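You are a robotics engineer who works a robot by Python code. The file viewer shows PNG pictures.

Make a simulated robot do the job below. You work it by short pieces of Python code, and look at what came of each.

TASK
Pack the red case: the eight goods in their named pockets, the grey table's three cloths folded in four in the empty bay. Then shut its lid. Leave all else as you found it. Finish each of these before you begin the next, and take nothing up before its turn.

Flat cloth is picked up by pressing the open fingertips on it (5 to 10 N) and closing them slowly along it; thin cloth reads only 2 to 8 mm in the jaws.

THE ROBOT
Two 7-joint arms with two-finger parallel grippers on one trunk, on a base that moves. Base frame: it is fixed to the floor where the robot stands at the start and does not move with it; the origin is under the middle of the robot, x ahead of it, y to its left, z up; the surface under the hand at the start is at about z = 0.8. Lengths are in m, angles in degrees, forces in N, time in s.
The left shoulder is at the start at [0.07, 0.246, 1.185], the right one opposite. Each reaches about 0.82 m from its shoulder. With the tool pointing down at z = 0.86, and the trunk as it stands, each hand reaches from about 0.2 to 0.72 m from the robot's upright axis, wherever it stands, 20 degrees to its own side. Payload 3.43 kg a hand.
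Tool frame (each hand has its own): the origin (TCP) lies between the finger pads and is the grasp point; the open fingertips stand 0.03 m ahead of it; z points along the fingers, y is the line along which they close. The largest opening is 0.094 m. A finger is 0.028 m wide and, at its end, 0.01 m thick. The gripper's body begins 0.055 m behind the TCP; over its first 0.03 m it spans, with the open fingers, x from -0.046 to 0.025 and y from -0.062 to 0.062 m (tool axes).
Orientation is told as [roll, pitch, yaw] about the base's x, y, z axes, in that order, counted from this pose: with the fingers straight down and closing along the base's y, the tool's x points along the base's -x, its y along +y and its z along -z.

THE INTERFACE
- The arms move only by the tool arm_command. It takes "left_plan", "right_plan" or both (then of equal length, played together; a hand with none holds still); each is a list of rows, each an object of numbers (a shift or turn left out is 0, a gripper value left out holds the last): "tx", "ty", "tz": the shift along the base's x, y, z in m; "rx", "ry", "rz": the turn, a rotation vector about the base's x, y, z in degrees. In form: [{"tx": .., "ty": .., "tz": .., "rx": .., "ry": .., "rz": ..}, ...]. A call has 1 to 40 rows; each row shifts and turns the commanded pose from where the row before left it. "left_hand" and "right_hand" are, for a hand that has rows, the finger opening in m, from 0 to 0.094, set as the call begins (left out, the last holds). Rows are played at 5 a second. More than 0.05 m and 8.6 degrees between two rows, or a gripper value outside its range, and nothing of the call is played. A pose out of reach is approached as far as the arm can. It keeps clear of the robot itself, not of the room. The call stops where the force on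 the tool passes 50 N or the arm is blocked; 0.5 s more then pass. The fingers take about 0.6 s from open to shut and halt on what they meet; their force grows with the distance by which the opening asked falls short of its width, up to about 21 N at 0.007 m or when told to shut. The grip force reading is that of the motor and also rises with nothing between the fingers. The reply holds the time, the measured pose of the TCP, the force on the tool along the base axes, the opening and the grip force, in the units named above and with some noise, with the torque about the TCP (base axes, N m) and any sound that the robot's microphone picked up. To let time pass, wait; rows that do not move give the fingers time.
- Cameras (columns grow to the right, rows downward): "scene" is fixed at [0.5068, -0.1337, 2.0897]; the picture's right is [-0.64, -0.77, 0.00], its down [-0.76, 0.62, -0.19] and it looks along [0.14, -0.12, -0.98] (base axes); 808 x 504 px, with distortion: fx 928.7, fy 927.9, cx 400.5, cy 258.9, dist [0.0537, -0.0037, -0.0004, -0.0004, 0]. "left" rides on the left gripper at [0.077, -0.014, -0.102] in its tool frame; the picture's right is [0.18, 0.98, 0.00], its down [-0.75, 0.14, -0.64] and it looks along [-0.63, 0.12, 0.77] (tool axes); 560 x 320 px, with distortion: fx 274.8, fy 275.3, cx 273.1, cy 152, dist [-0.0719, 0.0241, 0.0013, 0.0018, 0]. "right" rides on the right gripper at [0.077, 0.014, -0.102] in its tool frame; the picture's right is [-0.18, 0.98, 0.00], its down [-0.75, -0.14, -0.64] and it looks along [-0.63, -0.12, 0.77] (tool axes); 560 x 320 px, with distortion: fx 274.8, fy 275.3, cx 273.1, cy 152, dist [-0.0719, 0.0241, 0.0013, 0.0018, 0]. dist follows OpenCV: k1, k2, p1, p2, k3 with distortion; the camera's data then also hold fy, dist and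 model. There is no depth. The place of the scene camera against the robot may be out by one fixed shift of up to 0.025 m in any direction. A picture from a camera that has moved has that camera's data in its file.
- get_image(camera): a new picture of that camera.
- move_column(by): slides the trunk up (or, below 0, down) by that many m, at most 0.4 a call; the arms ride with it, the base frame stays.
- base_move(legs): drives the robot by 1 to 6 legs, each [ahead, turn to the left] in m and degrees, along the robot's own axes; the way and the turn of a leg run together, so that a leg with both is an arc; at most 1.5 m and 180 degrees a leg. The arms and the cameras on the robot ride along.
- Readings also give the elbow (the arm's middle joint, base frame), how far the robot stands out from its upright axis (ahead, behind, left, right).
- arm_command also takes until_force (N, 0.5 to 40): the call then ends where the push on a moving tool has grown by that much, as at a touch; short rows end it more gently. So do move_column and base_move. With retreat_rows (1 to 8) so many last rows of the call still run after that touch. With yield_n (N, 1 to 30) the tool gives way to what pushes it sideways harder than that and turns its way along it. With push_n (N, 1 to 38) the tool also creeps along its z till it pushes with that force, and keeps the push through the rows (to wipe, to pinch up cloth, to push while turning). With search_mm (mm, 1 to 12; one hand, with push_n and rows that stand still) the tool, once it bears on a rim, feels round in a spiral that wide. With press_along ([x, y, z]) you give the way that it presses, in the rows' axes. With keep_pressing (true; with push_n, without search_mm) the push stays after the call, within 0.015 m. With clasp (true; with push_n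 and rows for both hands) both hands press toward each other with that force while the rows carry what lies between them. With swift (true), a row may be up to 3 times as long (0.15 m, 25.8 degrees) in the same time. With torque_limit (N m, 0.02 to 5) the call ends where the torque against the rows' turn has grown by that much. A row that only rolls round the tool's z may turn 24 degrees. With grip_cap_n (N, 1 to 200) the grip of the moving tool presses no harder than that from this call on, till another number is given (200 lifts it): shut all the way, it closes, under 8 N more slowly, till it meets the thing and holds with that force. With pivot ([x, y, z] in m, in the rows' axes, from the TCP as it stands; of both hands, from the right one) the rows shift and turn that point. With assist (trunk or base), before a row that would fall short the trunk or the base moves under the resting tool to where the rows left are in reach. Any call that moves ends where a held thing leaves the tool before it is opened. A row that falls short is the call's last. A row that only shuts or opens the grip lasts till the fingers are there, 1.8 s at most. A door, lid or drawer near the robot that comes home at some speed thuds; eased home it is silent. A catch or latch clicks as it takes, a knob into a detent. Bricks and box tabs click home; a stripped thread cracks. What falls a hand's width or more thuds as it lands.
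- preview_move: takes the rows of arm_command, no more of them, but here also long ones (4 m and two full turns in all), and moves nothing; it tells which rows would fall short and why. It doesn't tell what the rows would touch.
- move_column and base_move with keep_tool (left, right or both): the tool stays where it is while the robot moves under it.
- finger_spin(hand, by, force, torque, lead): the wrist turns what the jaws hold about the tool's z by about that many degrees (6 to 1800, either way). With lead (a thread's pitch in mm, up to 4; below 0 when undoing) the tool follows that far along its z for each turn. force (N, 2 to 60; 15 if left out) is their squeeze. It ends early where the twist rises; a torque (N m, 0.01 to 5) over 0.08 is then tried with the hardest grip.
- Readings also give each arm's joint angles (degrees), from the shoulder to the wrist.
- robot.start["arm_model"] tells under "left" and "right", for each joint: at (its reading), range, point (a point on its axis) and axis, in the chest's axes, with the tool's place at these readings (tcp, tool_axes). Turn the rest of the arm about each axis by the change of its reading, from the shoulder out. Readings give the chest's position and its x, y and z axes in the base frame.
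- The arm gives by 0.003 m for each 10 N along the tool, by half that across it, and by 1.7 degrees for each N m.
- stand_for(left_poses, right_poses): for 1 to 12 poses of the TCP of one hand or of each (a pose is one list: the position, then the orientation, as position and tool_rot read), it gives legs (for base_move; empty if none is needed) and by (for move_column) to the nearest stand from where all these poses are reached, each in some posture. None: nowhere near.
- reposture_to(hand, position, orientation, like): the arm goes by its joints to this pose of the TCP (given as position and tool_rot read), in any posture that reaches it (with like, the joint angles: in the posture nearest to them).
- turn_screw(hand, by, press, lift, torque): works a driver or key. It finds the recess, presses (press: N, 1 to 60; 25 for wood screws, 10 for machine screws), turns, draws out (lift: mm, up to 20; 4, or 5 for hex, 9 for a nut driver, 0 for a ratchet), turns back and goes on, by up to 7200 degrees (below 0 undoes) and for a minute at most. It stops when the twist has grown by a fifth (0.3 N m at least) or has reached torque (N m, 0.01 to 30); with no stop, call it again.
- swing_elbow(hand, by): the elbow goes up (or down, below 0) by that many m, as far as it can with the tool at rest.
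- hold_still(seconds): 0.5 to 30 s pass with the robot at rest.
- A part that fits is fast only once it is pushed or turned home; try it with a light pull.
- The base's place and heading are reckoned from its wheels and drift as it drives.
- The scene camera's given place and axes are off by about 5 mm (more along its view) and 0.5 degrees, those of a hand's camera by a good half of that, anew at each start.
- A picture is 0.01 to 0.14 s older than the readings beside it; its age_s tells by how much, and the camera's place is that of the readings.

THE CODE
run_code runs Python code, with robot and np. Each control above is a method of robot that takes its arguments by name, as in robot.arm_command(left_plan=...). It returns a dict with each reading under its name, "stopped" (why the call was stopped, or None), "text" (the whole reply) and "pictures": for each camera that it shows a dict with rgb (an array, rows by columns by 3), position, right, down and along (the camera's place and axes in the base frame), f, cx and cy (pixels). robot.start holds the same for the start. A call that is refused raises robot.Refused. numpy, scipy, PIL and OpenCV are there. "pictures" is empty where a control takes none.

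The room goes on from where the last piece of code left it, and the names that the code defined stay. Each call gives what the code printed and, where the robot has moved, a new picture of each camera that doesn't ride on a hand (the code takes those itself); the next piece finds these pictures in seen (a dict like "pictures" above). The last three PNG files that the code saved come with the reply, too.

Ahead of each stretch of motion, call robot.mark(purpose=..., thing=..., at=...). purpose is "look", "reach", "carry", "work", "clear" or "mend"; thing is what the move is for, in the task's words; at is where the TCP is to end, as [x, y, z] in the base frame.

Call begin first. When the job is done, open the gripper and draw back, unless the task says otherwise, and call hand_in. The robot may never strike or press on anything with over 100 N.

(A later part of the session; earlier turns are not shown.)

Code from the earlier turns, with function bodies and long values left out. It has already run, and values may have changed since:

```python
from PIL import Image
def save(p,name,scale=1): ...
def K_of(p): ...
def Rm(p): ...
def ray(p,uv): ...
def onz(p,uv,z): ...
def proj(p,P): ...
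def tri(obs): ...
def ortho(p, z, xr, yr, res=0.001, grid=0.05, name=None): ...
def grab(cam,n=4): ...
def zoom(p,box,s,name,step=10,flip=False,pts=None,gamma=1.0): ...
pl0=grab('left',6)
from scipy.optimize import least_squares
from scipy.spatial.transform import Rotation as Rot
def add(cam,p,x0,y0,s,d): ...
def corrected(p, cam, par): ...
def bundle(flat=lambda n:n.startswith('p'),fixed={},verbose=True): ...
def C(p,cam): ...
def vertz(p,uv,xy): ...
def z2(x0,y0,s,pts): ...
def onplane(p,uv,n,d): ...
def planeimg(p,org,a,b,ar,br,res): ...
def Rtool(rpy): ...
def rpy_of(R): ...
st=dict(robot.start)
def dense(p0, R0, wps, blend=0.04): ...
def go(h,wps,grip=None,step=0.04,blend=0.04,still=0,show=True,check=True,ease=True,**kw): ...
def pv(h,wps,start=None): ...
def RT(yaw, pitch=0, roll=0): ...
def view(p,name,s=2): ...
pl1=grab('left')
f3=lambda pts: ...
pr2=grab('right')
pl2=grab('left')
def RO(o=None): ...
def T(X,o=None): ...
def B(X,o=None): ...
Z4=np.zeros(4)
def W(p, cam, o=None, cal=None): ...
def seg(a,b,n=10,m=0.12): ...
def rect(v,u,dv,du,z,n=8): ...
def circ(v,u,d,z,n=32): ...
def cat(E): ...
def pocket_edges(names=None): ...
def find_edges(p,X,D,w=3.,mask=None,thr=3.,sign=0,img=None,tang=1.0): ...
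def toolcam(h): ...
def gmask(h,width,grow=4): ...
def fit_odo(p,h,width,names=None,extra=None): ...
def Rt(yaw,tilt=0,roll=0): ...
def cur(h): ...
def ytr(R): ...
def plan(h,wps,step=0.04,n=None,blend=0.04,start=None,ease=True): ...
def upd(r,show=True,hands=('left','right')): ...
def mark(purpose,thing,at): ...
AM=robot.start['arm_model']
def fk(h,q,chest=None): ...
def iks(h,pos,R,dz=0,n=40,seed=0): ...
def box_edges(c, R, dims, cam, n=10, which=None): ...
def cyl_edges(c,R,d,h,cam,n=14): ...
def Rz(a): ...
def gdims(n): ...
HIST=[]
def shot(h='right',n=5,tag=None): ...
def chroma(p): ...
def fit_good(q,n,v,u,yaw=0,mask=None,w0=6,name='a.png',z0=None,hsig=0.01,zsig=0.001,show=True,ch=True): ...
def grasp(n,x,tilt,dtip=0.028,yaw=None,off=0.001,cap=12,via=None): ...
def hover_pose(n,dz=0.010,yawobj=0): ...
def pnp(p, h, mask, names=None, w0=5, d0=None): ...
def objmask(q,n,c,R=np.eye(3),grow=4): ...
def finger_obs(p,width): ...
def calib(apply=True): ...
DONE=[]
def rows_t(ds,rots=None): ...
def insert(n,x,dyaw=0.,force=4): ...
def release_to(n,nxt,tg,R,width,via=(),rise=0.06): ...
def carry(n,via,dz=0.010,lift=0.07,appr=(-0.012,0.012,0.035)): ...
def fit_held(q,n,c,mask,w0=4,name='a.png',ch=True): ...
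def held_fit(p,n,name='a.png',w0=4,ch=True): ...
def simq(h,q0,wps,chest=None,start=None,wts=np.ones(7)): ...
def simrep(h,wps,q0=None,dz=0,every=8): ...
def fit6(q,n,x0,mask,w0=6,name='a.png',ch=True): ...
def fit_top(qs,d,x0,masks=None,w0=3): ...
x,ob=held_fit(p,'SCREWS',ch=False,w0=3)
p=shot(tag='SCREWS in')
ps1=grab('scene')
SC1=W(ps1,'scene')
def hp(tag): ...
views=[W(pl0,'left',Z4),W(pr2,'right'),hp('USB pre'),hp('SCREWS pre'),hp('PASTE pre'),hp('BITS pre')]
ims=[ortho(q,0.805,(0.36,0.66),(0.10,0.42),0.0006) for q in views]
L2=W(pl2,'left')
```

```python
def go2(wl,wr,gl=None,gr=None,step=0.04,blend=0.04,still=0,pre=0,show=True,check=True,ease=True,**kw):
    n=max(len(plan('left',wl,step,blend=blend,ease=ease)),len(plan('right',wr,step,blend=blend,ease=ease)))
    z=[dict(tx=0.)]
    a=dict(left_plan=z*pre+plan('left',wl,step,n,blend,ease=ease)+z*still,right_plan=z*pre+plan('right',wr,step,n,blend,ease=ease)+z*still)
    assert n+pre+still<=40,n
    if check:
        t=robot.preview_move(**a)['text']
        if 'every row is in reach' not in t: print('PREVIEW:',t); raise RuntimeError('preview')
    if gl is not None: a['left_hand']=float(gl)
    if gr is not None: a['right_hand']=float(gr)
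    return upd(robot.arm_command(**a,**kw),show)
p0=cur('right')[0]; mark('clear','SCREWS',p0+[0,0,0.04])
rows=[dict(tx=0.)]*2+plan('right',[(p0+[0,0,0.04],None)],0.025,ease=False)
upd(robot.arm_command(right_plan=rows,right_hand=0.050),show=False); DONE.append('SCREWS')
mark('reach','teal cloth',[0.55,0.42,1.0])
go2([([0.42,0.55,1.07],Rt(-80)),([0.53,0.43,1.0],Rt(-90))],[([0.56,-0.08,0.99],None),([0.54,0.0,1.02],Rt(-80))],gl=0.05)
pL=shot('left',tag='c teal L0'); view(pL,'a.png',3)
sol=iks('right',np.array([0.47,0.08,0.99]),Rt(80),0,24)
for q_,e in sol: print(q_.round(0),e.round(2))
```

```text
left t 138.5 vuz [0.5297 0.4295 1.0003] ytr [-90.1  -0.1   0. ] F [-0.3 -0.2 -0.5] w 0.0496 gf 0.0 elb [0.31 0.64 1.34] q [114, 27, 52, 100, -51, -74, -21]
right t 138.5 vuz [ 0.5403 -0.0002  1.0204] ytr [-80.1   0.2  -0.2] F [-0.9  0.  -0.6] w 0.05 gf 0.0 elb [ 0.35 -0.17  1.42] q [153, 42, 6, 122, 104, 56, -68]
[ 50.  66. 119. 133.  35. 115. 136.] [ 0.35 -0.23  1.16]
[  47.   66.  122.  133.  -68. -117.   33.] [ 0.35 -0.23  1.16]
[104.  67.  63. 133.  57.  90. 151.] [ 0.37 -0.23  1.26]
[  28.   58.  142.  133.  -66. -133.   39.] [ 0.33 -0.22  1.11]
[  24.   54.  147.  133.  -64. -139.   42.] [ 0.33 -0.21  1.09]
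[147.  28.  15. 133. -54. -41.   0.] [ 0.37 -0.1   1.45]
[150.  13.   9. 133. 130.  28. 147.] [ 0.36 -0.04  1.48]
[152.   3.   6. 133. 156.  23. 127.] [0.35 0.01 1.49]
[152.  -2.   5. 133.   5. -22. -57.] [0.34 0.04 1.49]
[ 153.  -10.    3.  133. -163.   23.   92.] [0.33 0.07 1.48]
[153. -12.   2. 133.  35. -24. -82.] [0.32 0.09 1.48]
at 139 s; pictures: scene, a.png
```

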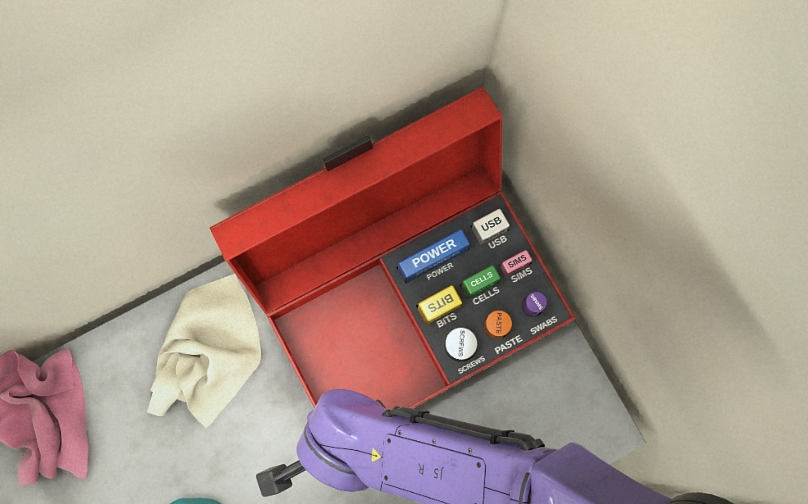

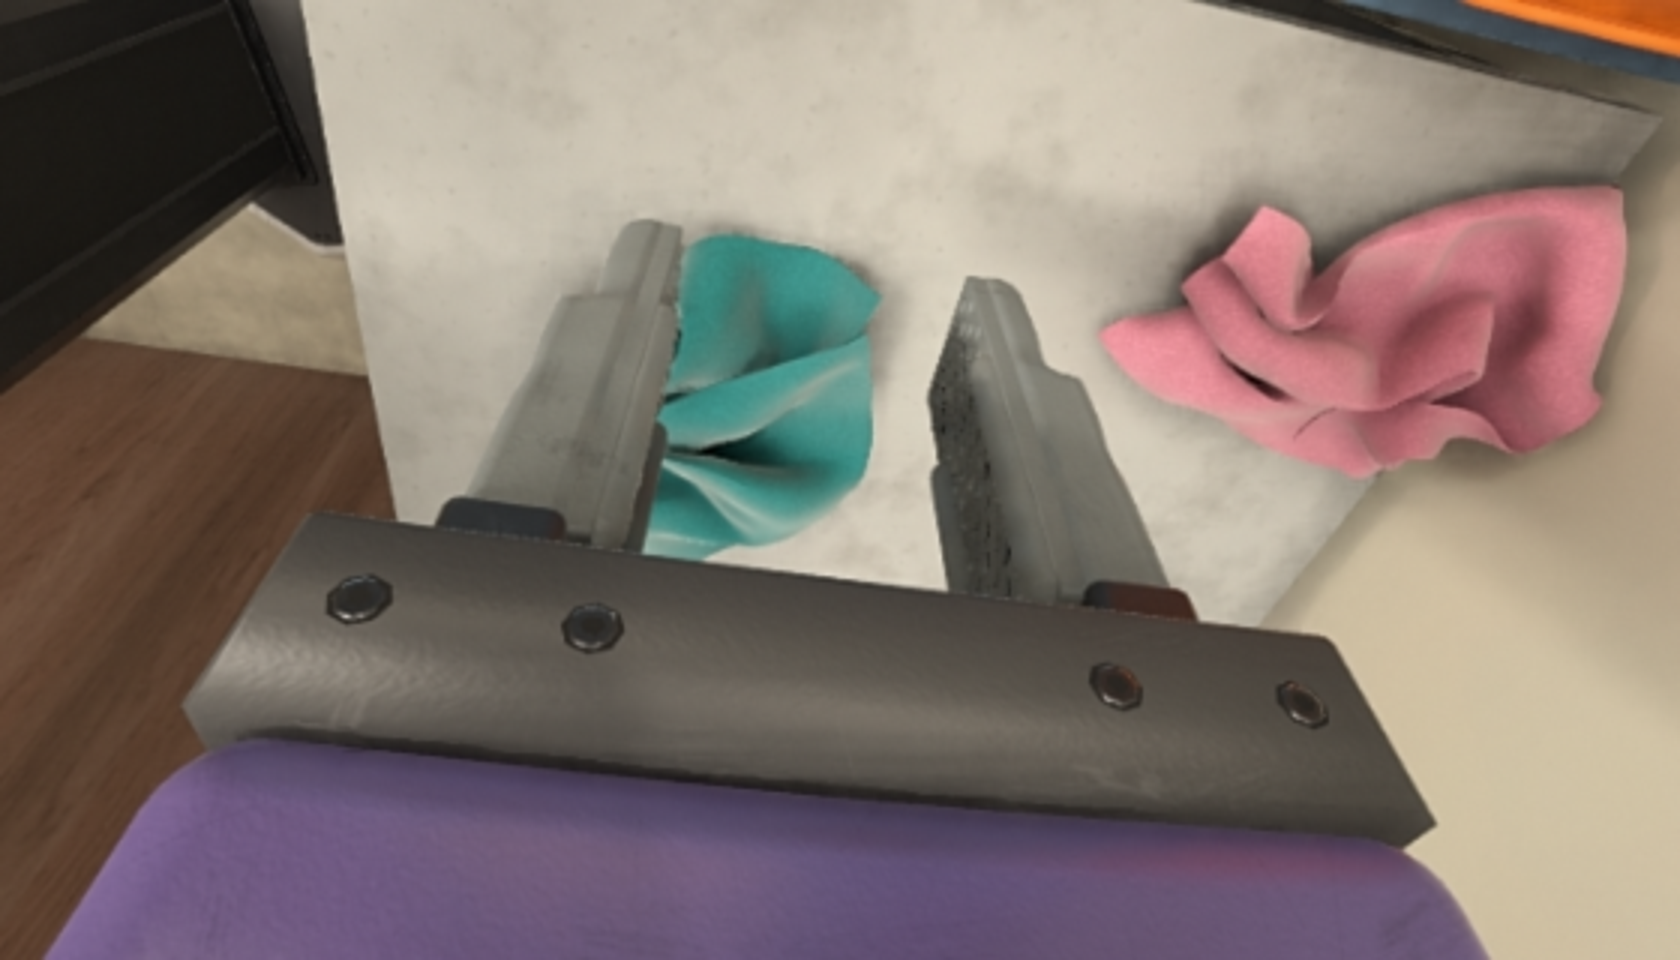

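```python
def ik_near(h,pos,R,like):
    lo,hi=np.array(AM[h]['range']).T; like=np.array(like,float)
    def f(q):
        p,r,_=fk(h,q); return np.r_[(p-pos)*100,Rot.from_matrix(r@R.T).as_rotvec()*10,(q-like)*1e-4]
    return least_squares(f,np.clip(like,lo+1,hi-1),bounds=(lo,hi)).x
tg=np.array([0.48,0.09,0.97]); Rg=Rt(90)
q1=ik_near('right',tg,Rg,[145,25,15,128,-60,-40,0]); print(q1.round(0))
q0=np.array(st['right_joint angles'])
for a in np.linspace(0,1,9):
    p_,R_,pts=fk('right',q0+(q1-q0)*a); print(p_.round(2),R_[:,2].round(2),(p_+R_@[0.077,0.014,-0.1]).round(2),pts[3].round(2))
```

```text
[141.  28.  18. 130. -58. -41.  -6.]
[ 0.54 -0.    1.02] [-0. -0. -1.] [0.54 0.08 1.12] [ 0.35 -0.17  1.42]
[0.59 0.01 1.02] [ 0.3  -0.02 -0.95] [0.54 0.09 1.11] [ 0.35 -0.16  1.43]
[0.63 0.04 1.04] [ 0.51  0.11 -0.85] [0.53 0.1  1.11] [ 0.36 -0.15  1.43]
[0.63 0.1  1.05] [ 0.55  0.31 -0.77] [0.51 0.11 1.1 ] [ 0.37 -0.14  1.43]
[0.6  0.14 1.05] [ 0.44  0.5  -0.74] [0.49 0.11 1.09] [ 0.37 -0.13  1.43]
[0.55 0.17 1.03] [ 0.24  0.57 -0.79] [0.46 0.1  1.08] [ 0.38 -0.12  1.43]
[0.51 0.16 1.01] [ 0.04  0.48 -0.87] [0.44 0.07 1.07] [ 0.38 -0.11  1.43]
[0.48 0.13 0.98] [-0.06  0.27 -0.96] [0.45 0.04 1.06] [ 0.39 -0.1   1.43]
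[0.48 0.09 0.97] [-0.  0. -1.] [0.47 0.01 1.07] [ 0.4  -0.09  1.43]
at 139 s; pictures: none, as the robot has not moved
```

```python
mark('reach','teal cloth',tg)
r=robot.reposture_to(hand='right',position=B(tg).tolist(),orientation=rpy_of(RO().T@Rg).tolist(),like=q1.tolist()); upd(r,hands=('right',))
pR=shot('right',tag='c teal R0'); view(pR,'a.png',3)
ims=[ortho(W(p_,h),0.805,(0.36,0.66),(0.10,0.42),0.0005) for p_,h in((pL,'left'),(pR,'right'))]
Image.fromarray(np.hstack(ims)).save('b.png')
```

```text
right t 142.2 vuz [0.4801 0.0901 0.9702] ytr [90.   0.3  0. ] F [-1.5  0.2 -1.4] w 0.05 gf 0.1 elb [ 0.39 -0.09  1.43] q [141, 26, 16, 130, -56, -38, -8]
at 142 s; pictures: scene, a.png, b.png
```

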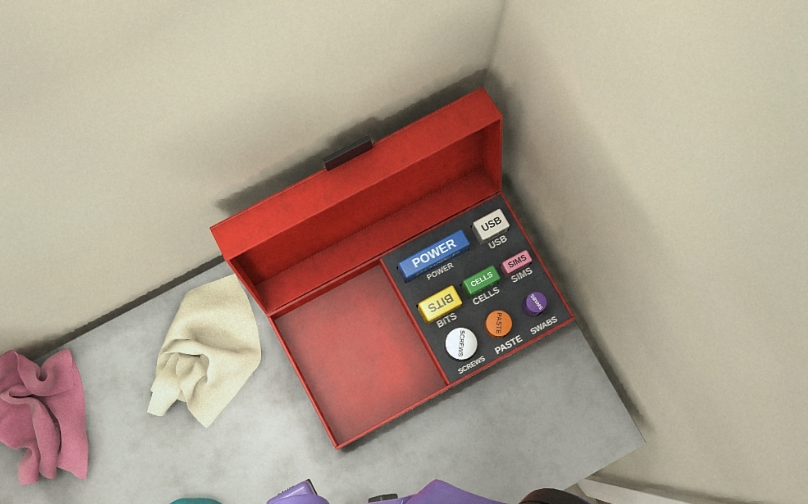

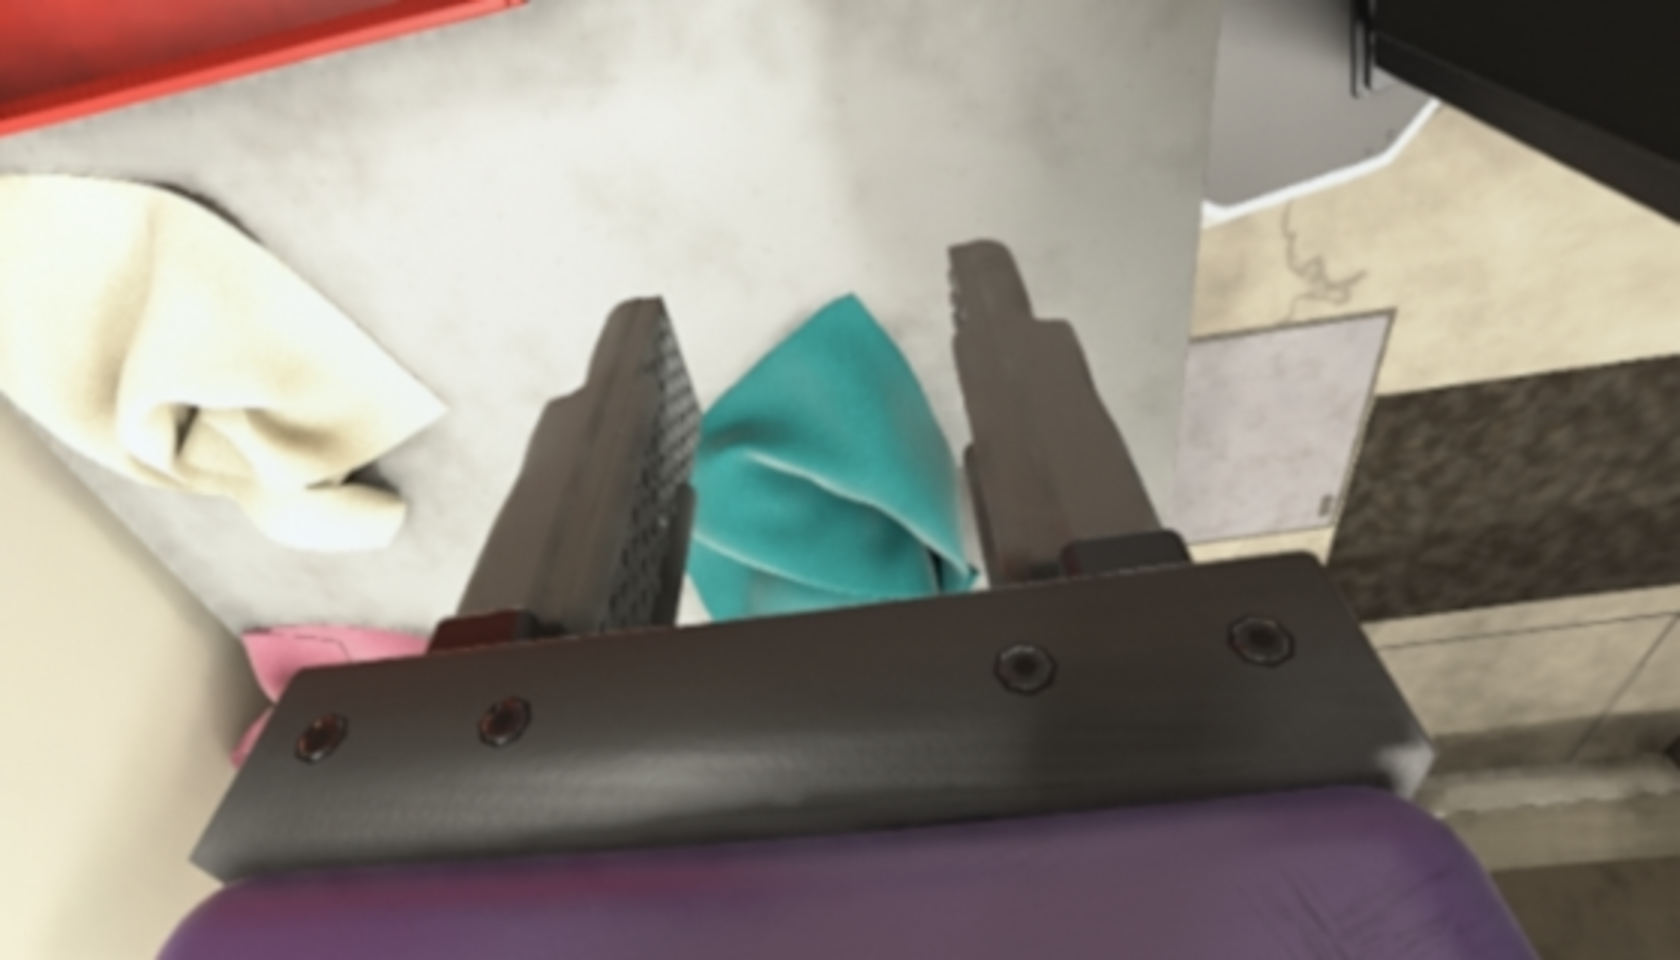

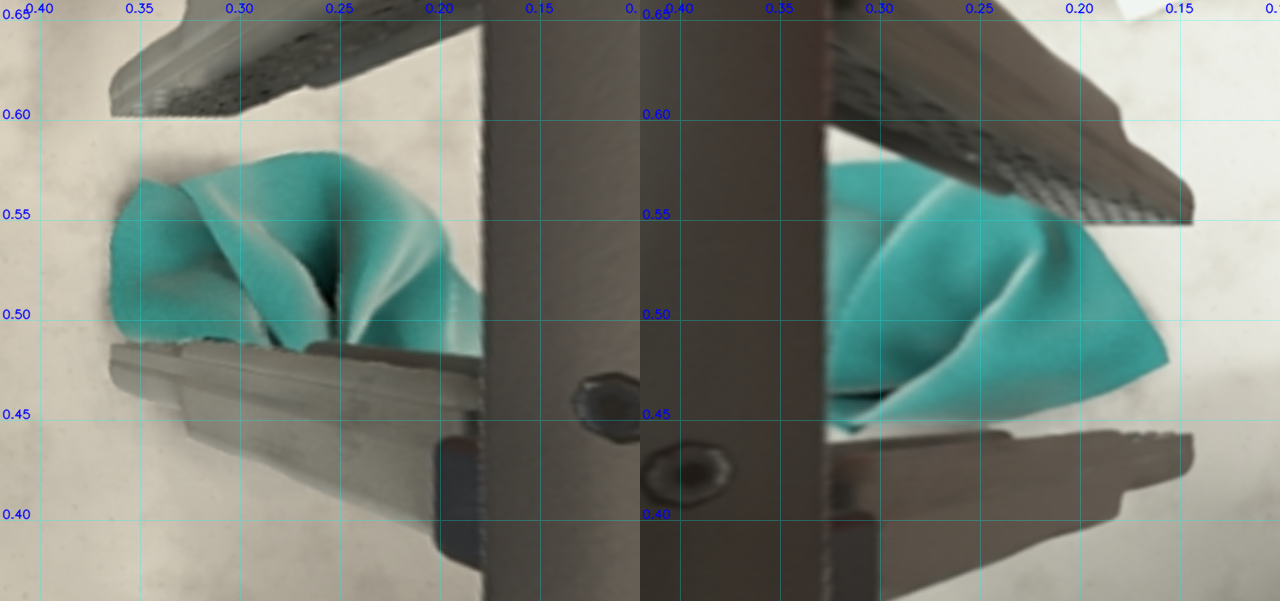

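```python
qL=W(pL,'left'); qR=W(pR,'right'); qU=hp('USB pre'); qC=hp('CELLS pre'); qS=hp('SCREWS pre'); qL0=W(pl0,'left',Z4); qP=hp('PASTE pre'); qB=hp('BITS pre')
print('A',tri([(qR,f3((853,293))),(qP,(105.5,101)),(qB,(408,17.5))]))
print('C',tri([(qL,f3((881,297))),(qU,(515.4,17)),(qC,(405,91)),(qL0,z2(190,0,4.5,(937,368)))]))
print('B',tri([(qL,f3((868,335))),(qU,(506,43)),(qC,(404.5,110)),(qL0,z2(190,0,4.5,(910,347)))]))
print('X',tri([(qS,(24,100.5)),(qL0,z2(190,0,4.5,(965,113))),(qU,(384,135))]))
print('apex',tri([(qS,(12,124)),(qL0,z2(190,0,4.5,(985,55)))]))
print('lobe',tri([(qC,(273,162)),(qU,(341,96))]))
zoom(qL,(200,60,310,195),7,'a.png',gamma=0.7,step=20); zoom(qL0,(315,0,440,90),9,'b.png',gamma=0.7,step=20);
```

```text
A (array([0.4795, 0.1583, 0.7995]), [0.0007, 0.0005, 0.0002])
C (array([0.5692, 0.3562, 0.8186]), [0.0012, 0.0005, 0.0004, 0.0012])
B (array([0.5669, 0.3397, 0.8201]), [0.0006, 0.0009, 0.0001, 0.0003])
X (array([0.4832, 0.2972, 0.8339]), [0.0012, 0.0015, 0.001])
apex (array([0.4668, 0.2868, 0.8405]), [0.0008, 0.0008])
lobe (array([0.4557, 0.3474, 0.8423]), [0.0018, 0.0018])
at 142 s; pictures: a.png, b.png
```

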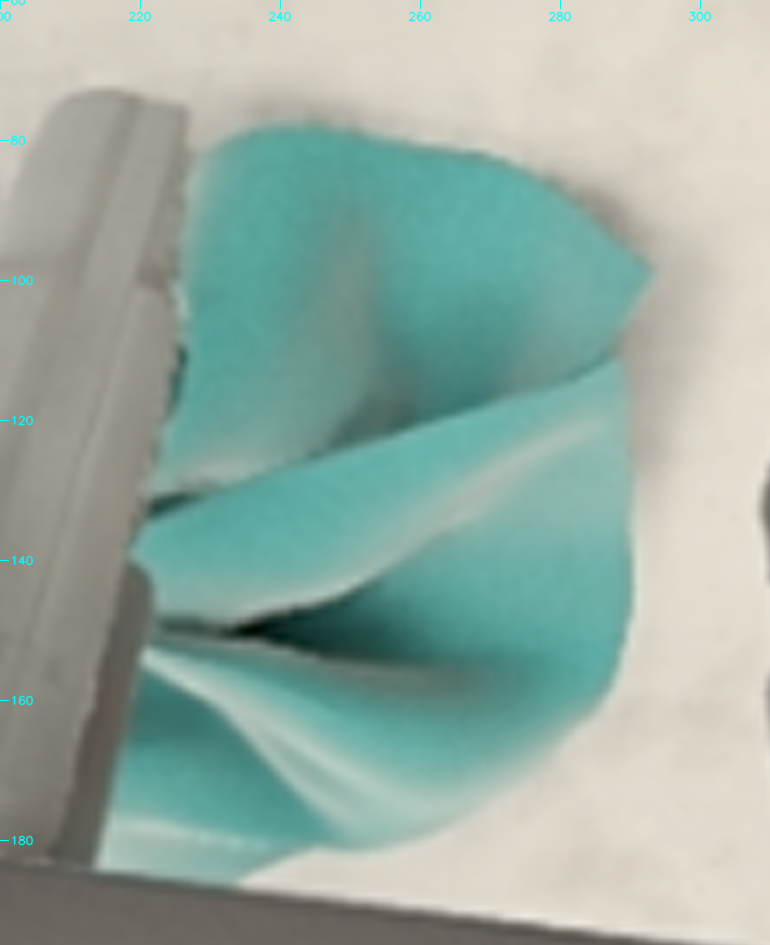

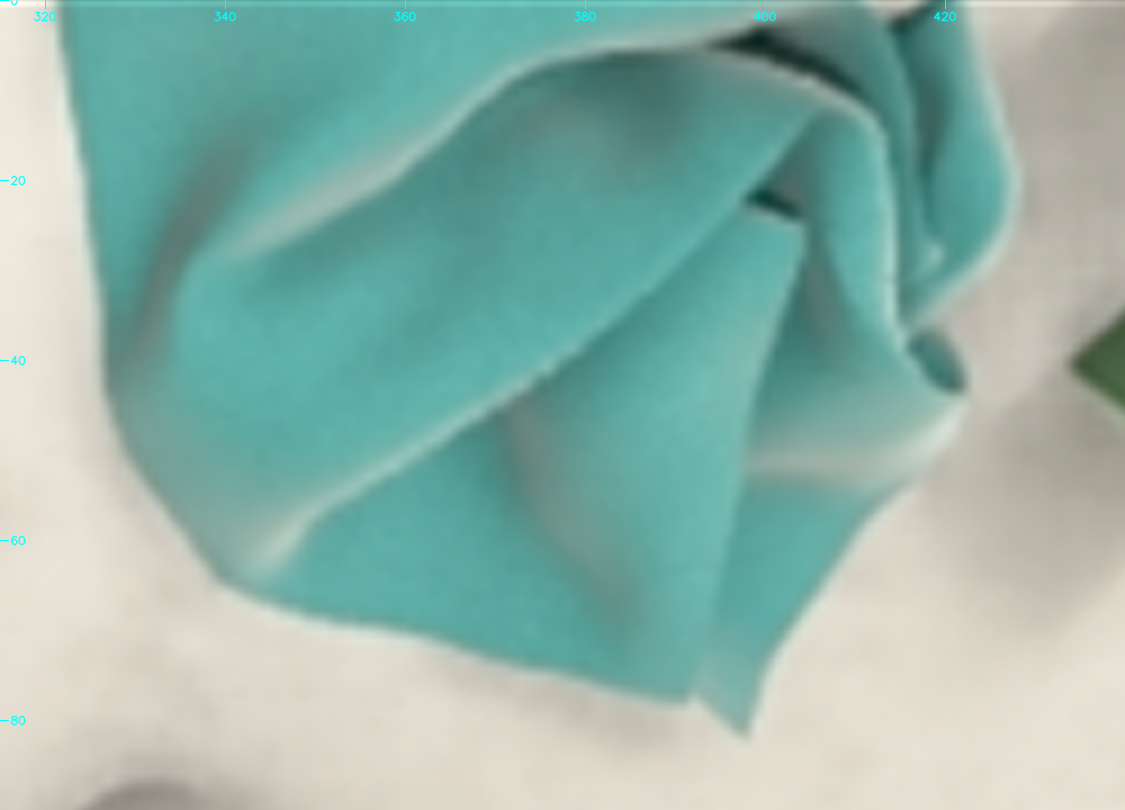

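```python
for z in(0.805,0.815):
    print(z,onz(qU,np.array([(515.4,17),(499,47)]),z)[:,:2].tolist(),onz(qL,np.array([(293.5,98),(287.5,110)]),z)[:,:2].tolist(),onz(qC,np.array([(405,91),(401,112)]),z)[:,:2].tolist(),onz(qL0,np.array([(398,82),(392.5,77.5)]),z)[:,:2].tolist())
for z in(0.803,0.81,0.817):
    print(z,onz(qL,np.array([(289.5,112),(290,130),(290.5,145),(288,158)]),z)[:,:2].round(3).tolist(),onz(qL0,np.array([(391,77.5),(376,74),(360,70),(342,66)]),z)[:,:2].round(3).tolist(),onz(qS,np.array([(111,0),(140,27),(170,57),(196,95)]),z)[:,:2].round(3).tolist())
```

```text
0.805 [[0.5796342747550036, 0.34833684213716587], [0.5740462029987083, 0.3282657318274717]] [[0.5704897240676654, 0.34972380336185827], [0.5669704490301684, 0.33181590505523617]] [[0.5729706067104623, 0.34607278013465304], [0.5683540489884582, 0.3253615577341313]] [[0.5744905162643513, 0.3646804517906125], [0.5709727086966223, 0.34951750336204224]]
0.815 [[0.5722752590827898, 0.35432954783917225], [0.5669895426663184, 0.3353444306310334]] [[0.568645912411599, 0.354989146968384], [0.565244891055123, 0.33768298477830433]] [[0.5698817561166868, 0.3537484060011829], [0.5655035393405494, 0.3341064504947948]] [[0.5718512745676801, 0.3583084828114146], [0.5684085870579623, 0.3434693274112133]]
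0.803 [[0.57, 0.328], [0.577, 0.301], [0.584, 0.276], [0.585, 0.252]] [[0.573, 0.348], [0.577, 0.318], [0.582, 0.287], [0.587, 0.252]] [[0.558, 0.339], [0.568, 0.32], [0.58, 0.296], [0.588, 0.264]]
0.81 [[0.569, 0.332], [0.576, 0.306], [0.582, 0.282], [0.584, 0.258]] [[0.571, 0.344], [0.575, 0.314], [0.58, 0.283], [0.585, 0.25]] [[0.562, 0.339], [0.572, 0.321], [0.583, 0.298], [0.591, 0.268]]
0.817 [[0.568, 0.337], [0.574, 0.311], [0.58, 0.287], [0.582, 0.264]] [[0.569, 0.34], [0.574, 0.311], [0.578, 0.28], [0.583, 0.247]] [[0.566, 0.34], [0.576, 0.322], [0.586, 0.301], [0.593, 0.271]]
at 142 s; pictures: none, as the robot has not moved
```

```python
tg=np.array([0.465,0.375,0.925]); mark('reach','teal cloth',tg)
go('left',[(tg,Rt(-90))],grip=0.07)
pL=shot('left',tag='c teal L1'); qL1=W(pL,'left'); zoom(qL1,(170,20,400,210),6,'a.png',gamma=0.7,step=20)
ortho(qL1,0.82,(0.38,0.62),(0.18,0.42),0.0003,name='b.png');
```

```text
left t 143.6 vuz [0.4652 0.376  0.9244] ytr [-90.    0.2  -0.2] F [-0.2  0.3 -0.7] w 0.0696 gf 0.1 elb [0.33 0.61 1.32] q [109, 21, 48, 109, -65, -61, -7]
at 144 s; pictures: scene, a.png, b.png
```

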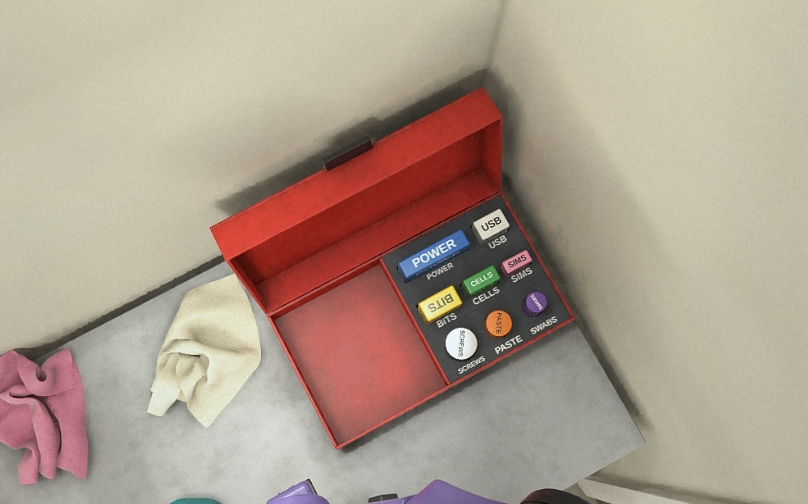

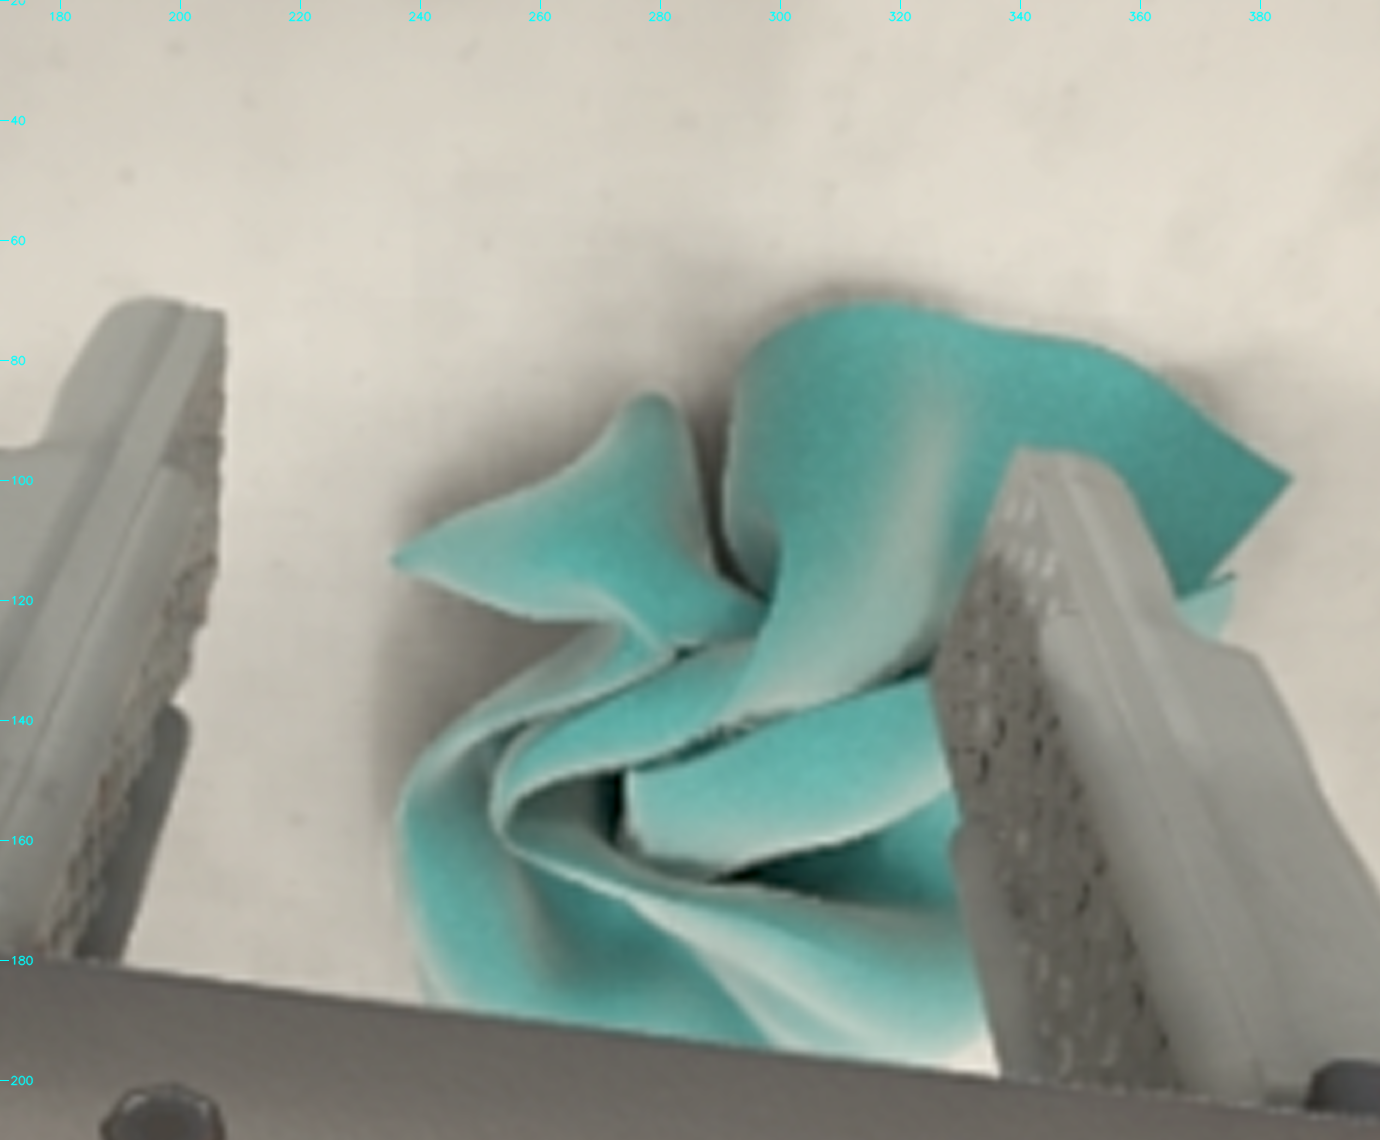

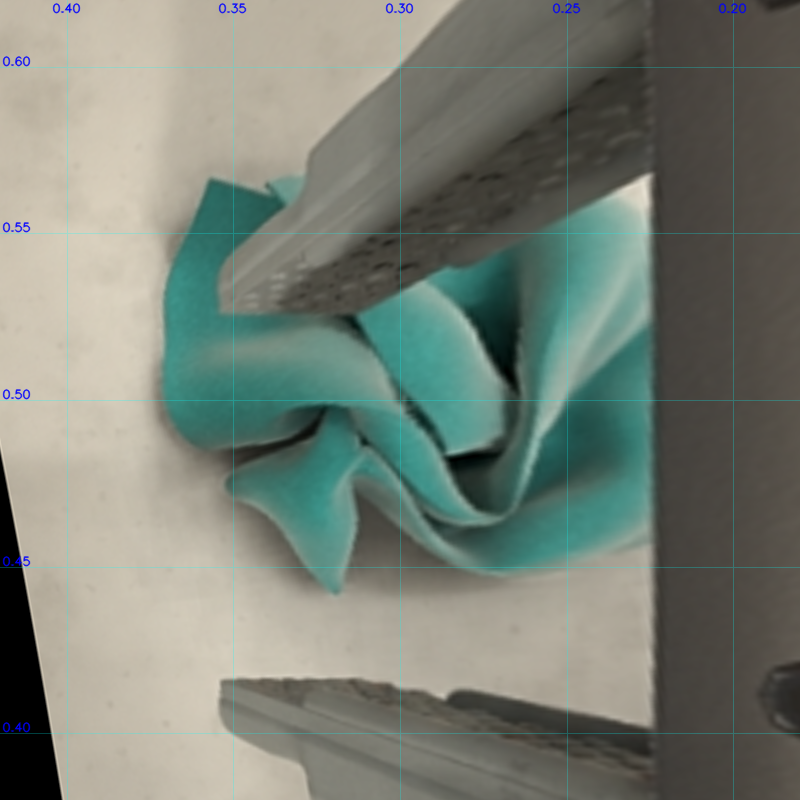

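```python
print('C',tri([(qL1,(385.5,100)),(qU,(515.4,17)),(qL0,z2(190,0,4.5,(937,368)))]))
print('D',tri([(qL1,(235.3,113.3)),(qC,(272.5,162))]))
print('lobe2',tri([(qL1,(279,85)),(qU,(362,62))]), tri([(qL1,(279,85)),(qC,(297,123))]))
print('notch',tri([(qL1,(282,128)),(qU,(386,111)),(qC,(312,167))]))
print('notch2',tri([(qL1,(271,123)),(qU,(370,106)),(qC,(297,161))]))
qL1b=W(pl1,'left',Z4)
Ds=np.array([onz(qL1,np.array((235.3,113.3)),z) for z in np.arange(0.80,0.851,0.01)]); print(Ds)
a=zoom(qL1b,(300,140,380,210),7,None,pts=proj(qL1b,Ds),step=20,gamma=0.7); b=zoom(qC,(260,115,340,185),7,None,pts=proj(qC,Ds),step=20,gamma=0.7); c=zoom(qU,(320,55,400,125),7,None,pts=proj(qU,Ds),step=20,gamma=0.7)
Image.fromarray(np.hstack([a,b,c])).save('a.png')
```

```text
C (array([0.5695, 0.3561, 0.818 ]), [0.0015, 0.0005, 0.001])
D (array([0.4413, 0.3086, 0.8038]), [0.0002, 0.0002])
lobe2 (array([0.4769, 0.3454, 0.8034]), [0.0007, 0.0007]) (array([0.4779, 0.3399, 0.7943]), [0.0007, 0.0007])
notch (array([0.4831, 0.3244, 0.8391]), [0.0005, 0.0004, 0.0004])
notch2 (array([0.4731, 0.3263, 0.8324]), [0.0025, 0.0014, 0.0023])
[[0.4411 0.3063 0.8   ]
 [0.4415 0.3128 0.81  ]
 [0.442  0.3193 0.82  ]
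 [0.4424 0.3258 0.83  ]
 [0.4429 0.3323 0.84  ]
 [0.4434 0.3388 0.85  ]]
at 144 s; pictures: a.png
```

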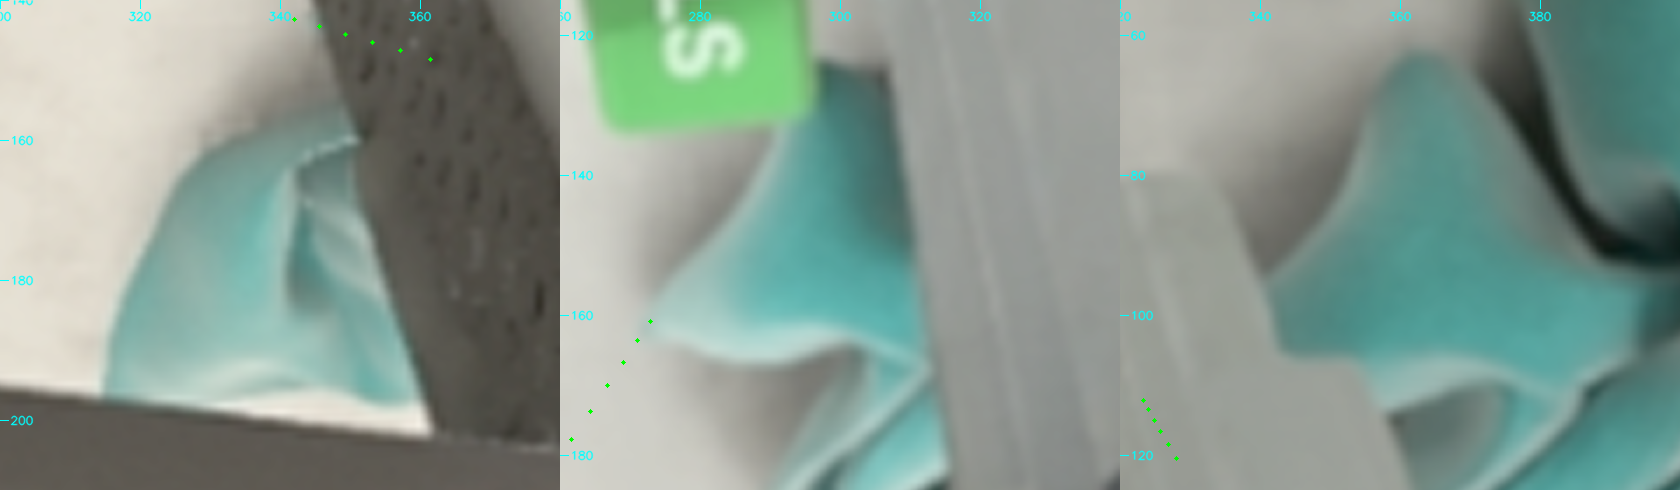

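```python
d35=Rz(35)@[1,0,0]
gD=np.array([0.446,0.314,0.834]); tg=gD-d35*0.028+[0,0,0.035]
mark('reach','teal cloth',gD)
simrep('left',[([0.43,0.32,0.92],Rt(0)),(tg,Rt(35)),(gD,None)],every=22)
go('left',[([0.43,0.32,0.92],Rt(0)),(tg,Rt(35))],grip=0.028)
pL=shot('left',tag='c teal L2'); qL2=W(pL,'left')
zoom(qL2,(150,20,400,210),5.5,'a.png',gamma=0.7,step=20,pts=proj(qL2,np.array([[0.4413,0.3086,0.8038],[0.4769,0.3454,0.8034],[0.4831,0.3244,0.8391],gD-[0,0,0.03]])));
```

```text
[109.  21.  48. 109. -65. -61.  -7.] [0.33 0.61 1.32]
[114.  12.  43. 111. -62. -52.  39.] [0.34 0.57 1.34]
[121.   0.  39. 112. -56. -42.  82.] [0.34 0.51 1.37]
[112. -14.  29. 100. -52. -29. 111.] [0.36 0.45 1.33]
[112. -14.  29. 100. -52. -29. 111.] [0.36 0.45 1.33]
min elbow u [0.354 0.441 1.35 ]
left t 148.2 vuz [0.4233 0.2964 0.8697] ytr [34.9  0.1  0. ] F [ 0.2 -0.7 -0.3] w 0.0278 gf 0.0 elb [0.35 0.44 1.35] q [118, -14, 33, 106, -52, -30, 116]
at 148 s; pictures: scene, a.png
```

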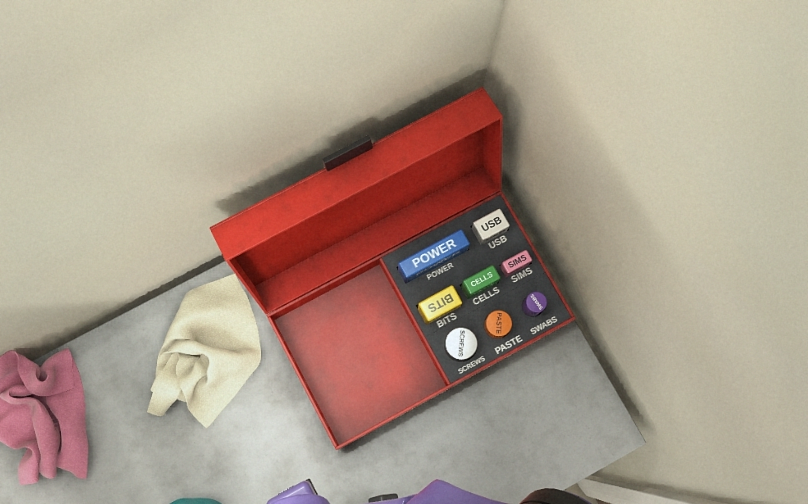

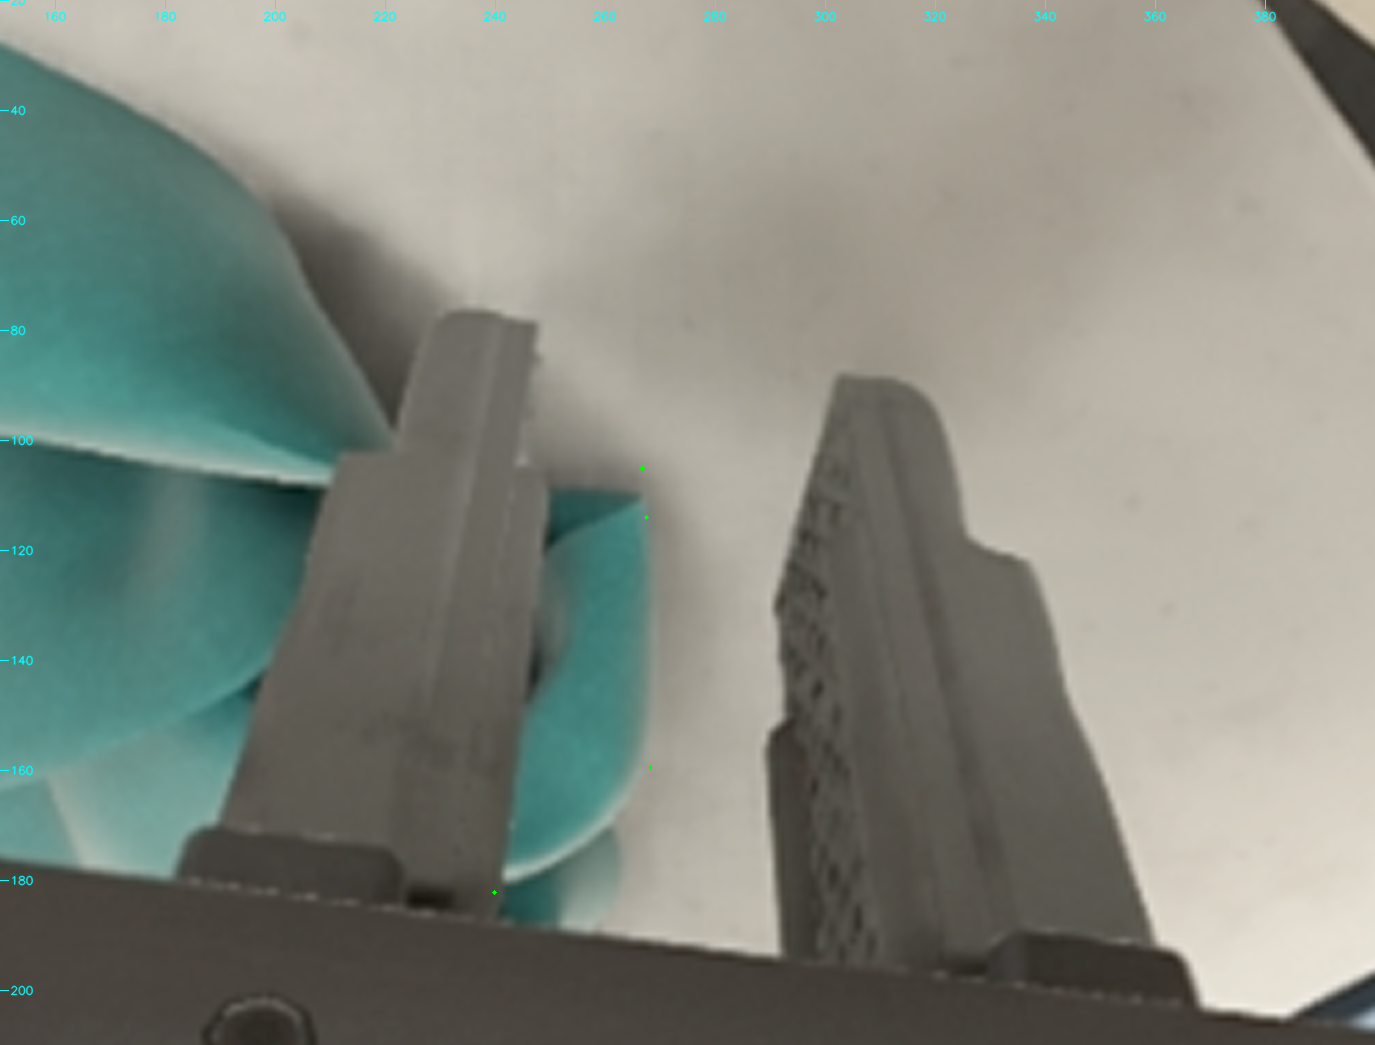

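```python
print('tip',tri([(qL1,(235.3,113.3)),(qC,(272.5,162)),(qL2,(267,109.5))]))
zs=np.arange(0.80,0.841,0.005)
E1=np.array([onz(qL2,np.array((250,109.)),z) for z in zs]); E2=np.array([onz(qL2,np.array((250,119.)),z) for z in zs]); print(np.c_[E1,E2])
a=zoom(qL1,(225,75,305,165),8,None,pts=proj(qL1,E1),step=20,gamma=0.7); b=zoom(qL1,(225,75,305,165),8,None,pts=proj(qL1,E2),step=20,gamma=0.7)
Image.fromarray(np.hstack([a,b])).save('a.png')
pR=shot('right',tag='c teal R1'); qR1=W(pR,'right'); zoom(qR1,(220,90,340,210),7,'b.png',gamma=0.7,step=20);
```

```text
tip (array([0.442 , 0.3103, 0.8061]), [0.0007, 0.0003, 0.0006])
[[0.4538 0.3038 0.8    0.4602 0.3097 0.8   ]
 [0.4514 0.302  0.805  0.4575 0.3077 0.805 ]
 [0.4489 0.3002 0.81   0.4549 0.3057 0.81  ]
 [0.4464 0.2984 0.815  0.4522 0.3037 0.815 ]
 [0.444  0.2965 0.82   0.4496 0.3017 0.82  ]
 [0.4415 0.2947 0.825  0.4469 0.2997 0.825 ]
 [0.439  0.2929 0.83   0.4443 0.2977 0.83  ]
 [0.4366 0.2911 0.835  0.4416 0.2957 0.835 ]
 [0.4341 0.2892 0.84   0.439  0.2937 0.84  ]]
at 148 s; pictures: a.png, b.png
```

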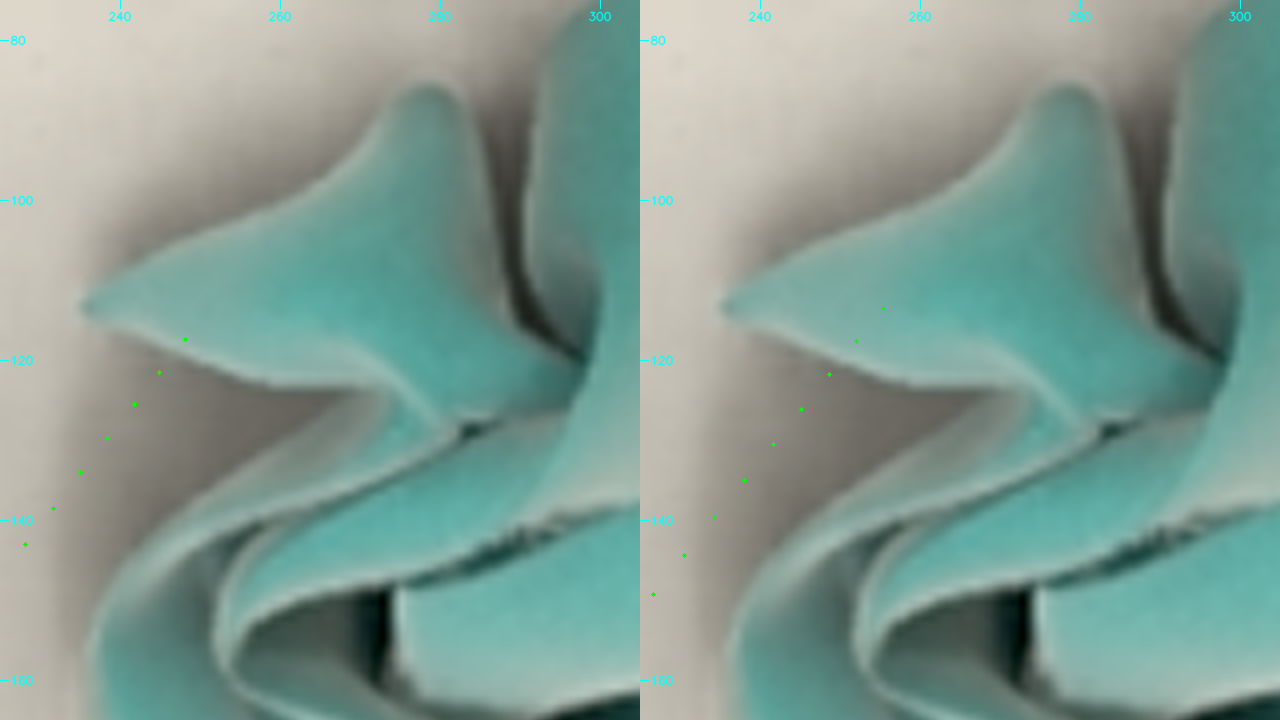

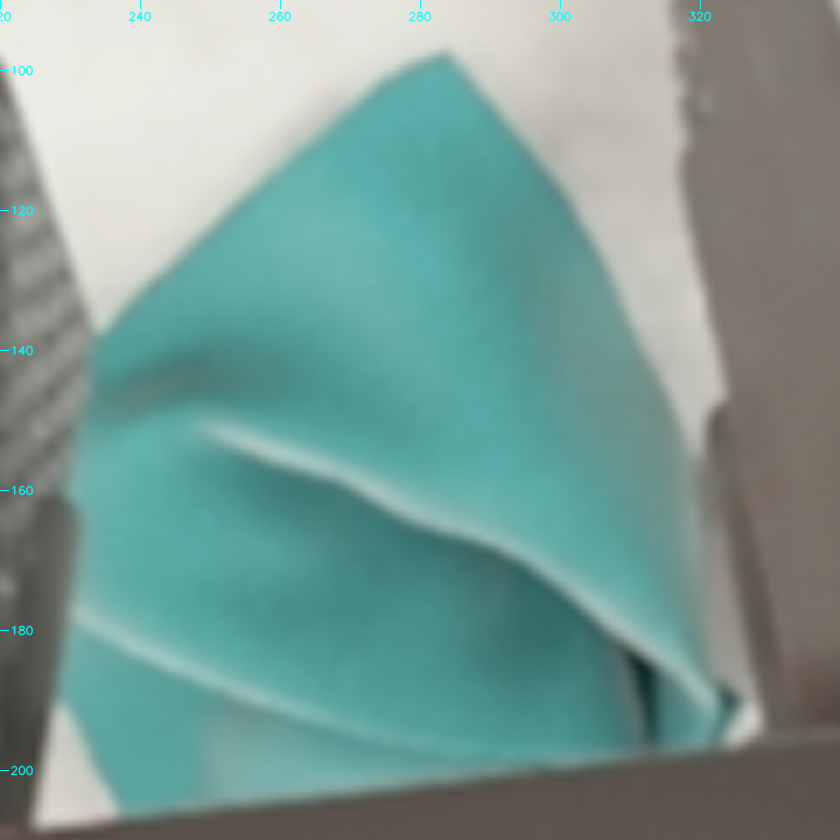

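```python
gD=np.array([0.4475,0.3122,0.8335]); mark('reach','teal cloth',gD)
go('left',[([0.426,0.304,0.837],Rt(22)),(gD,Rt(22))],step=0.012,blend=0.012,until_force=6)
pL=shot('left',tag='c teal L3'); zoom(pL,(150,20,400,210),3.2,'a.png',gamma=0.7,step=20)
mark('work','teal cloth',gD)
upd(robot.arm_command(left_plan=[dict(tx=0.)],left_hand=0.0,grip_cap_n=200),hands=('left',))
pL=shot('left',tag='c teal L4'); zoom(pL,(150,20,400,210),3.2,'b.png',gamma=0.7,step=20);
```

```text
left t 151.3 vuz [0.4481 0.3128 0.8335] ytr [22.1 -0.   0.1] F [-0.6 -0.3 -0.2] w 0.0278 gf 0.0 elb [0.37 0.47 1.31] q [109, -10, 31, 98, -57, -33, 102]
left t 151.9 vuz [0.4483 0.3127 0.8333] ytr [22.1 -0.   0.1] F [-0.4 -0.3 -0.2] w 0.0022 gf 21.1 elb [0.37 0.47 1.31] q [109, -10, 31, 98, -57, -33, 102]
at 152 s; pictures: scene, a.png, b.png
```

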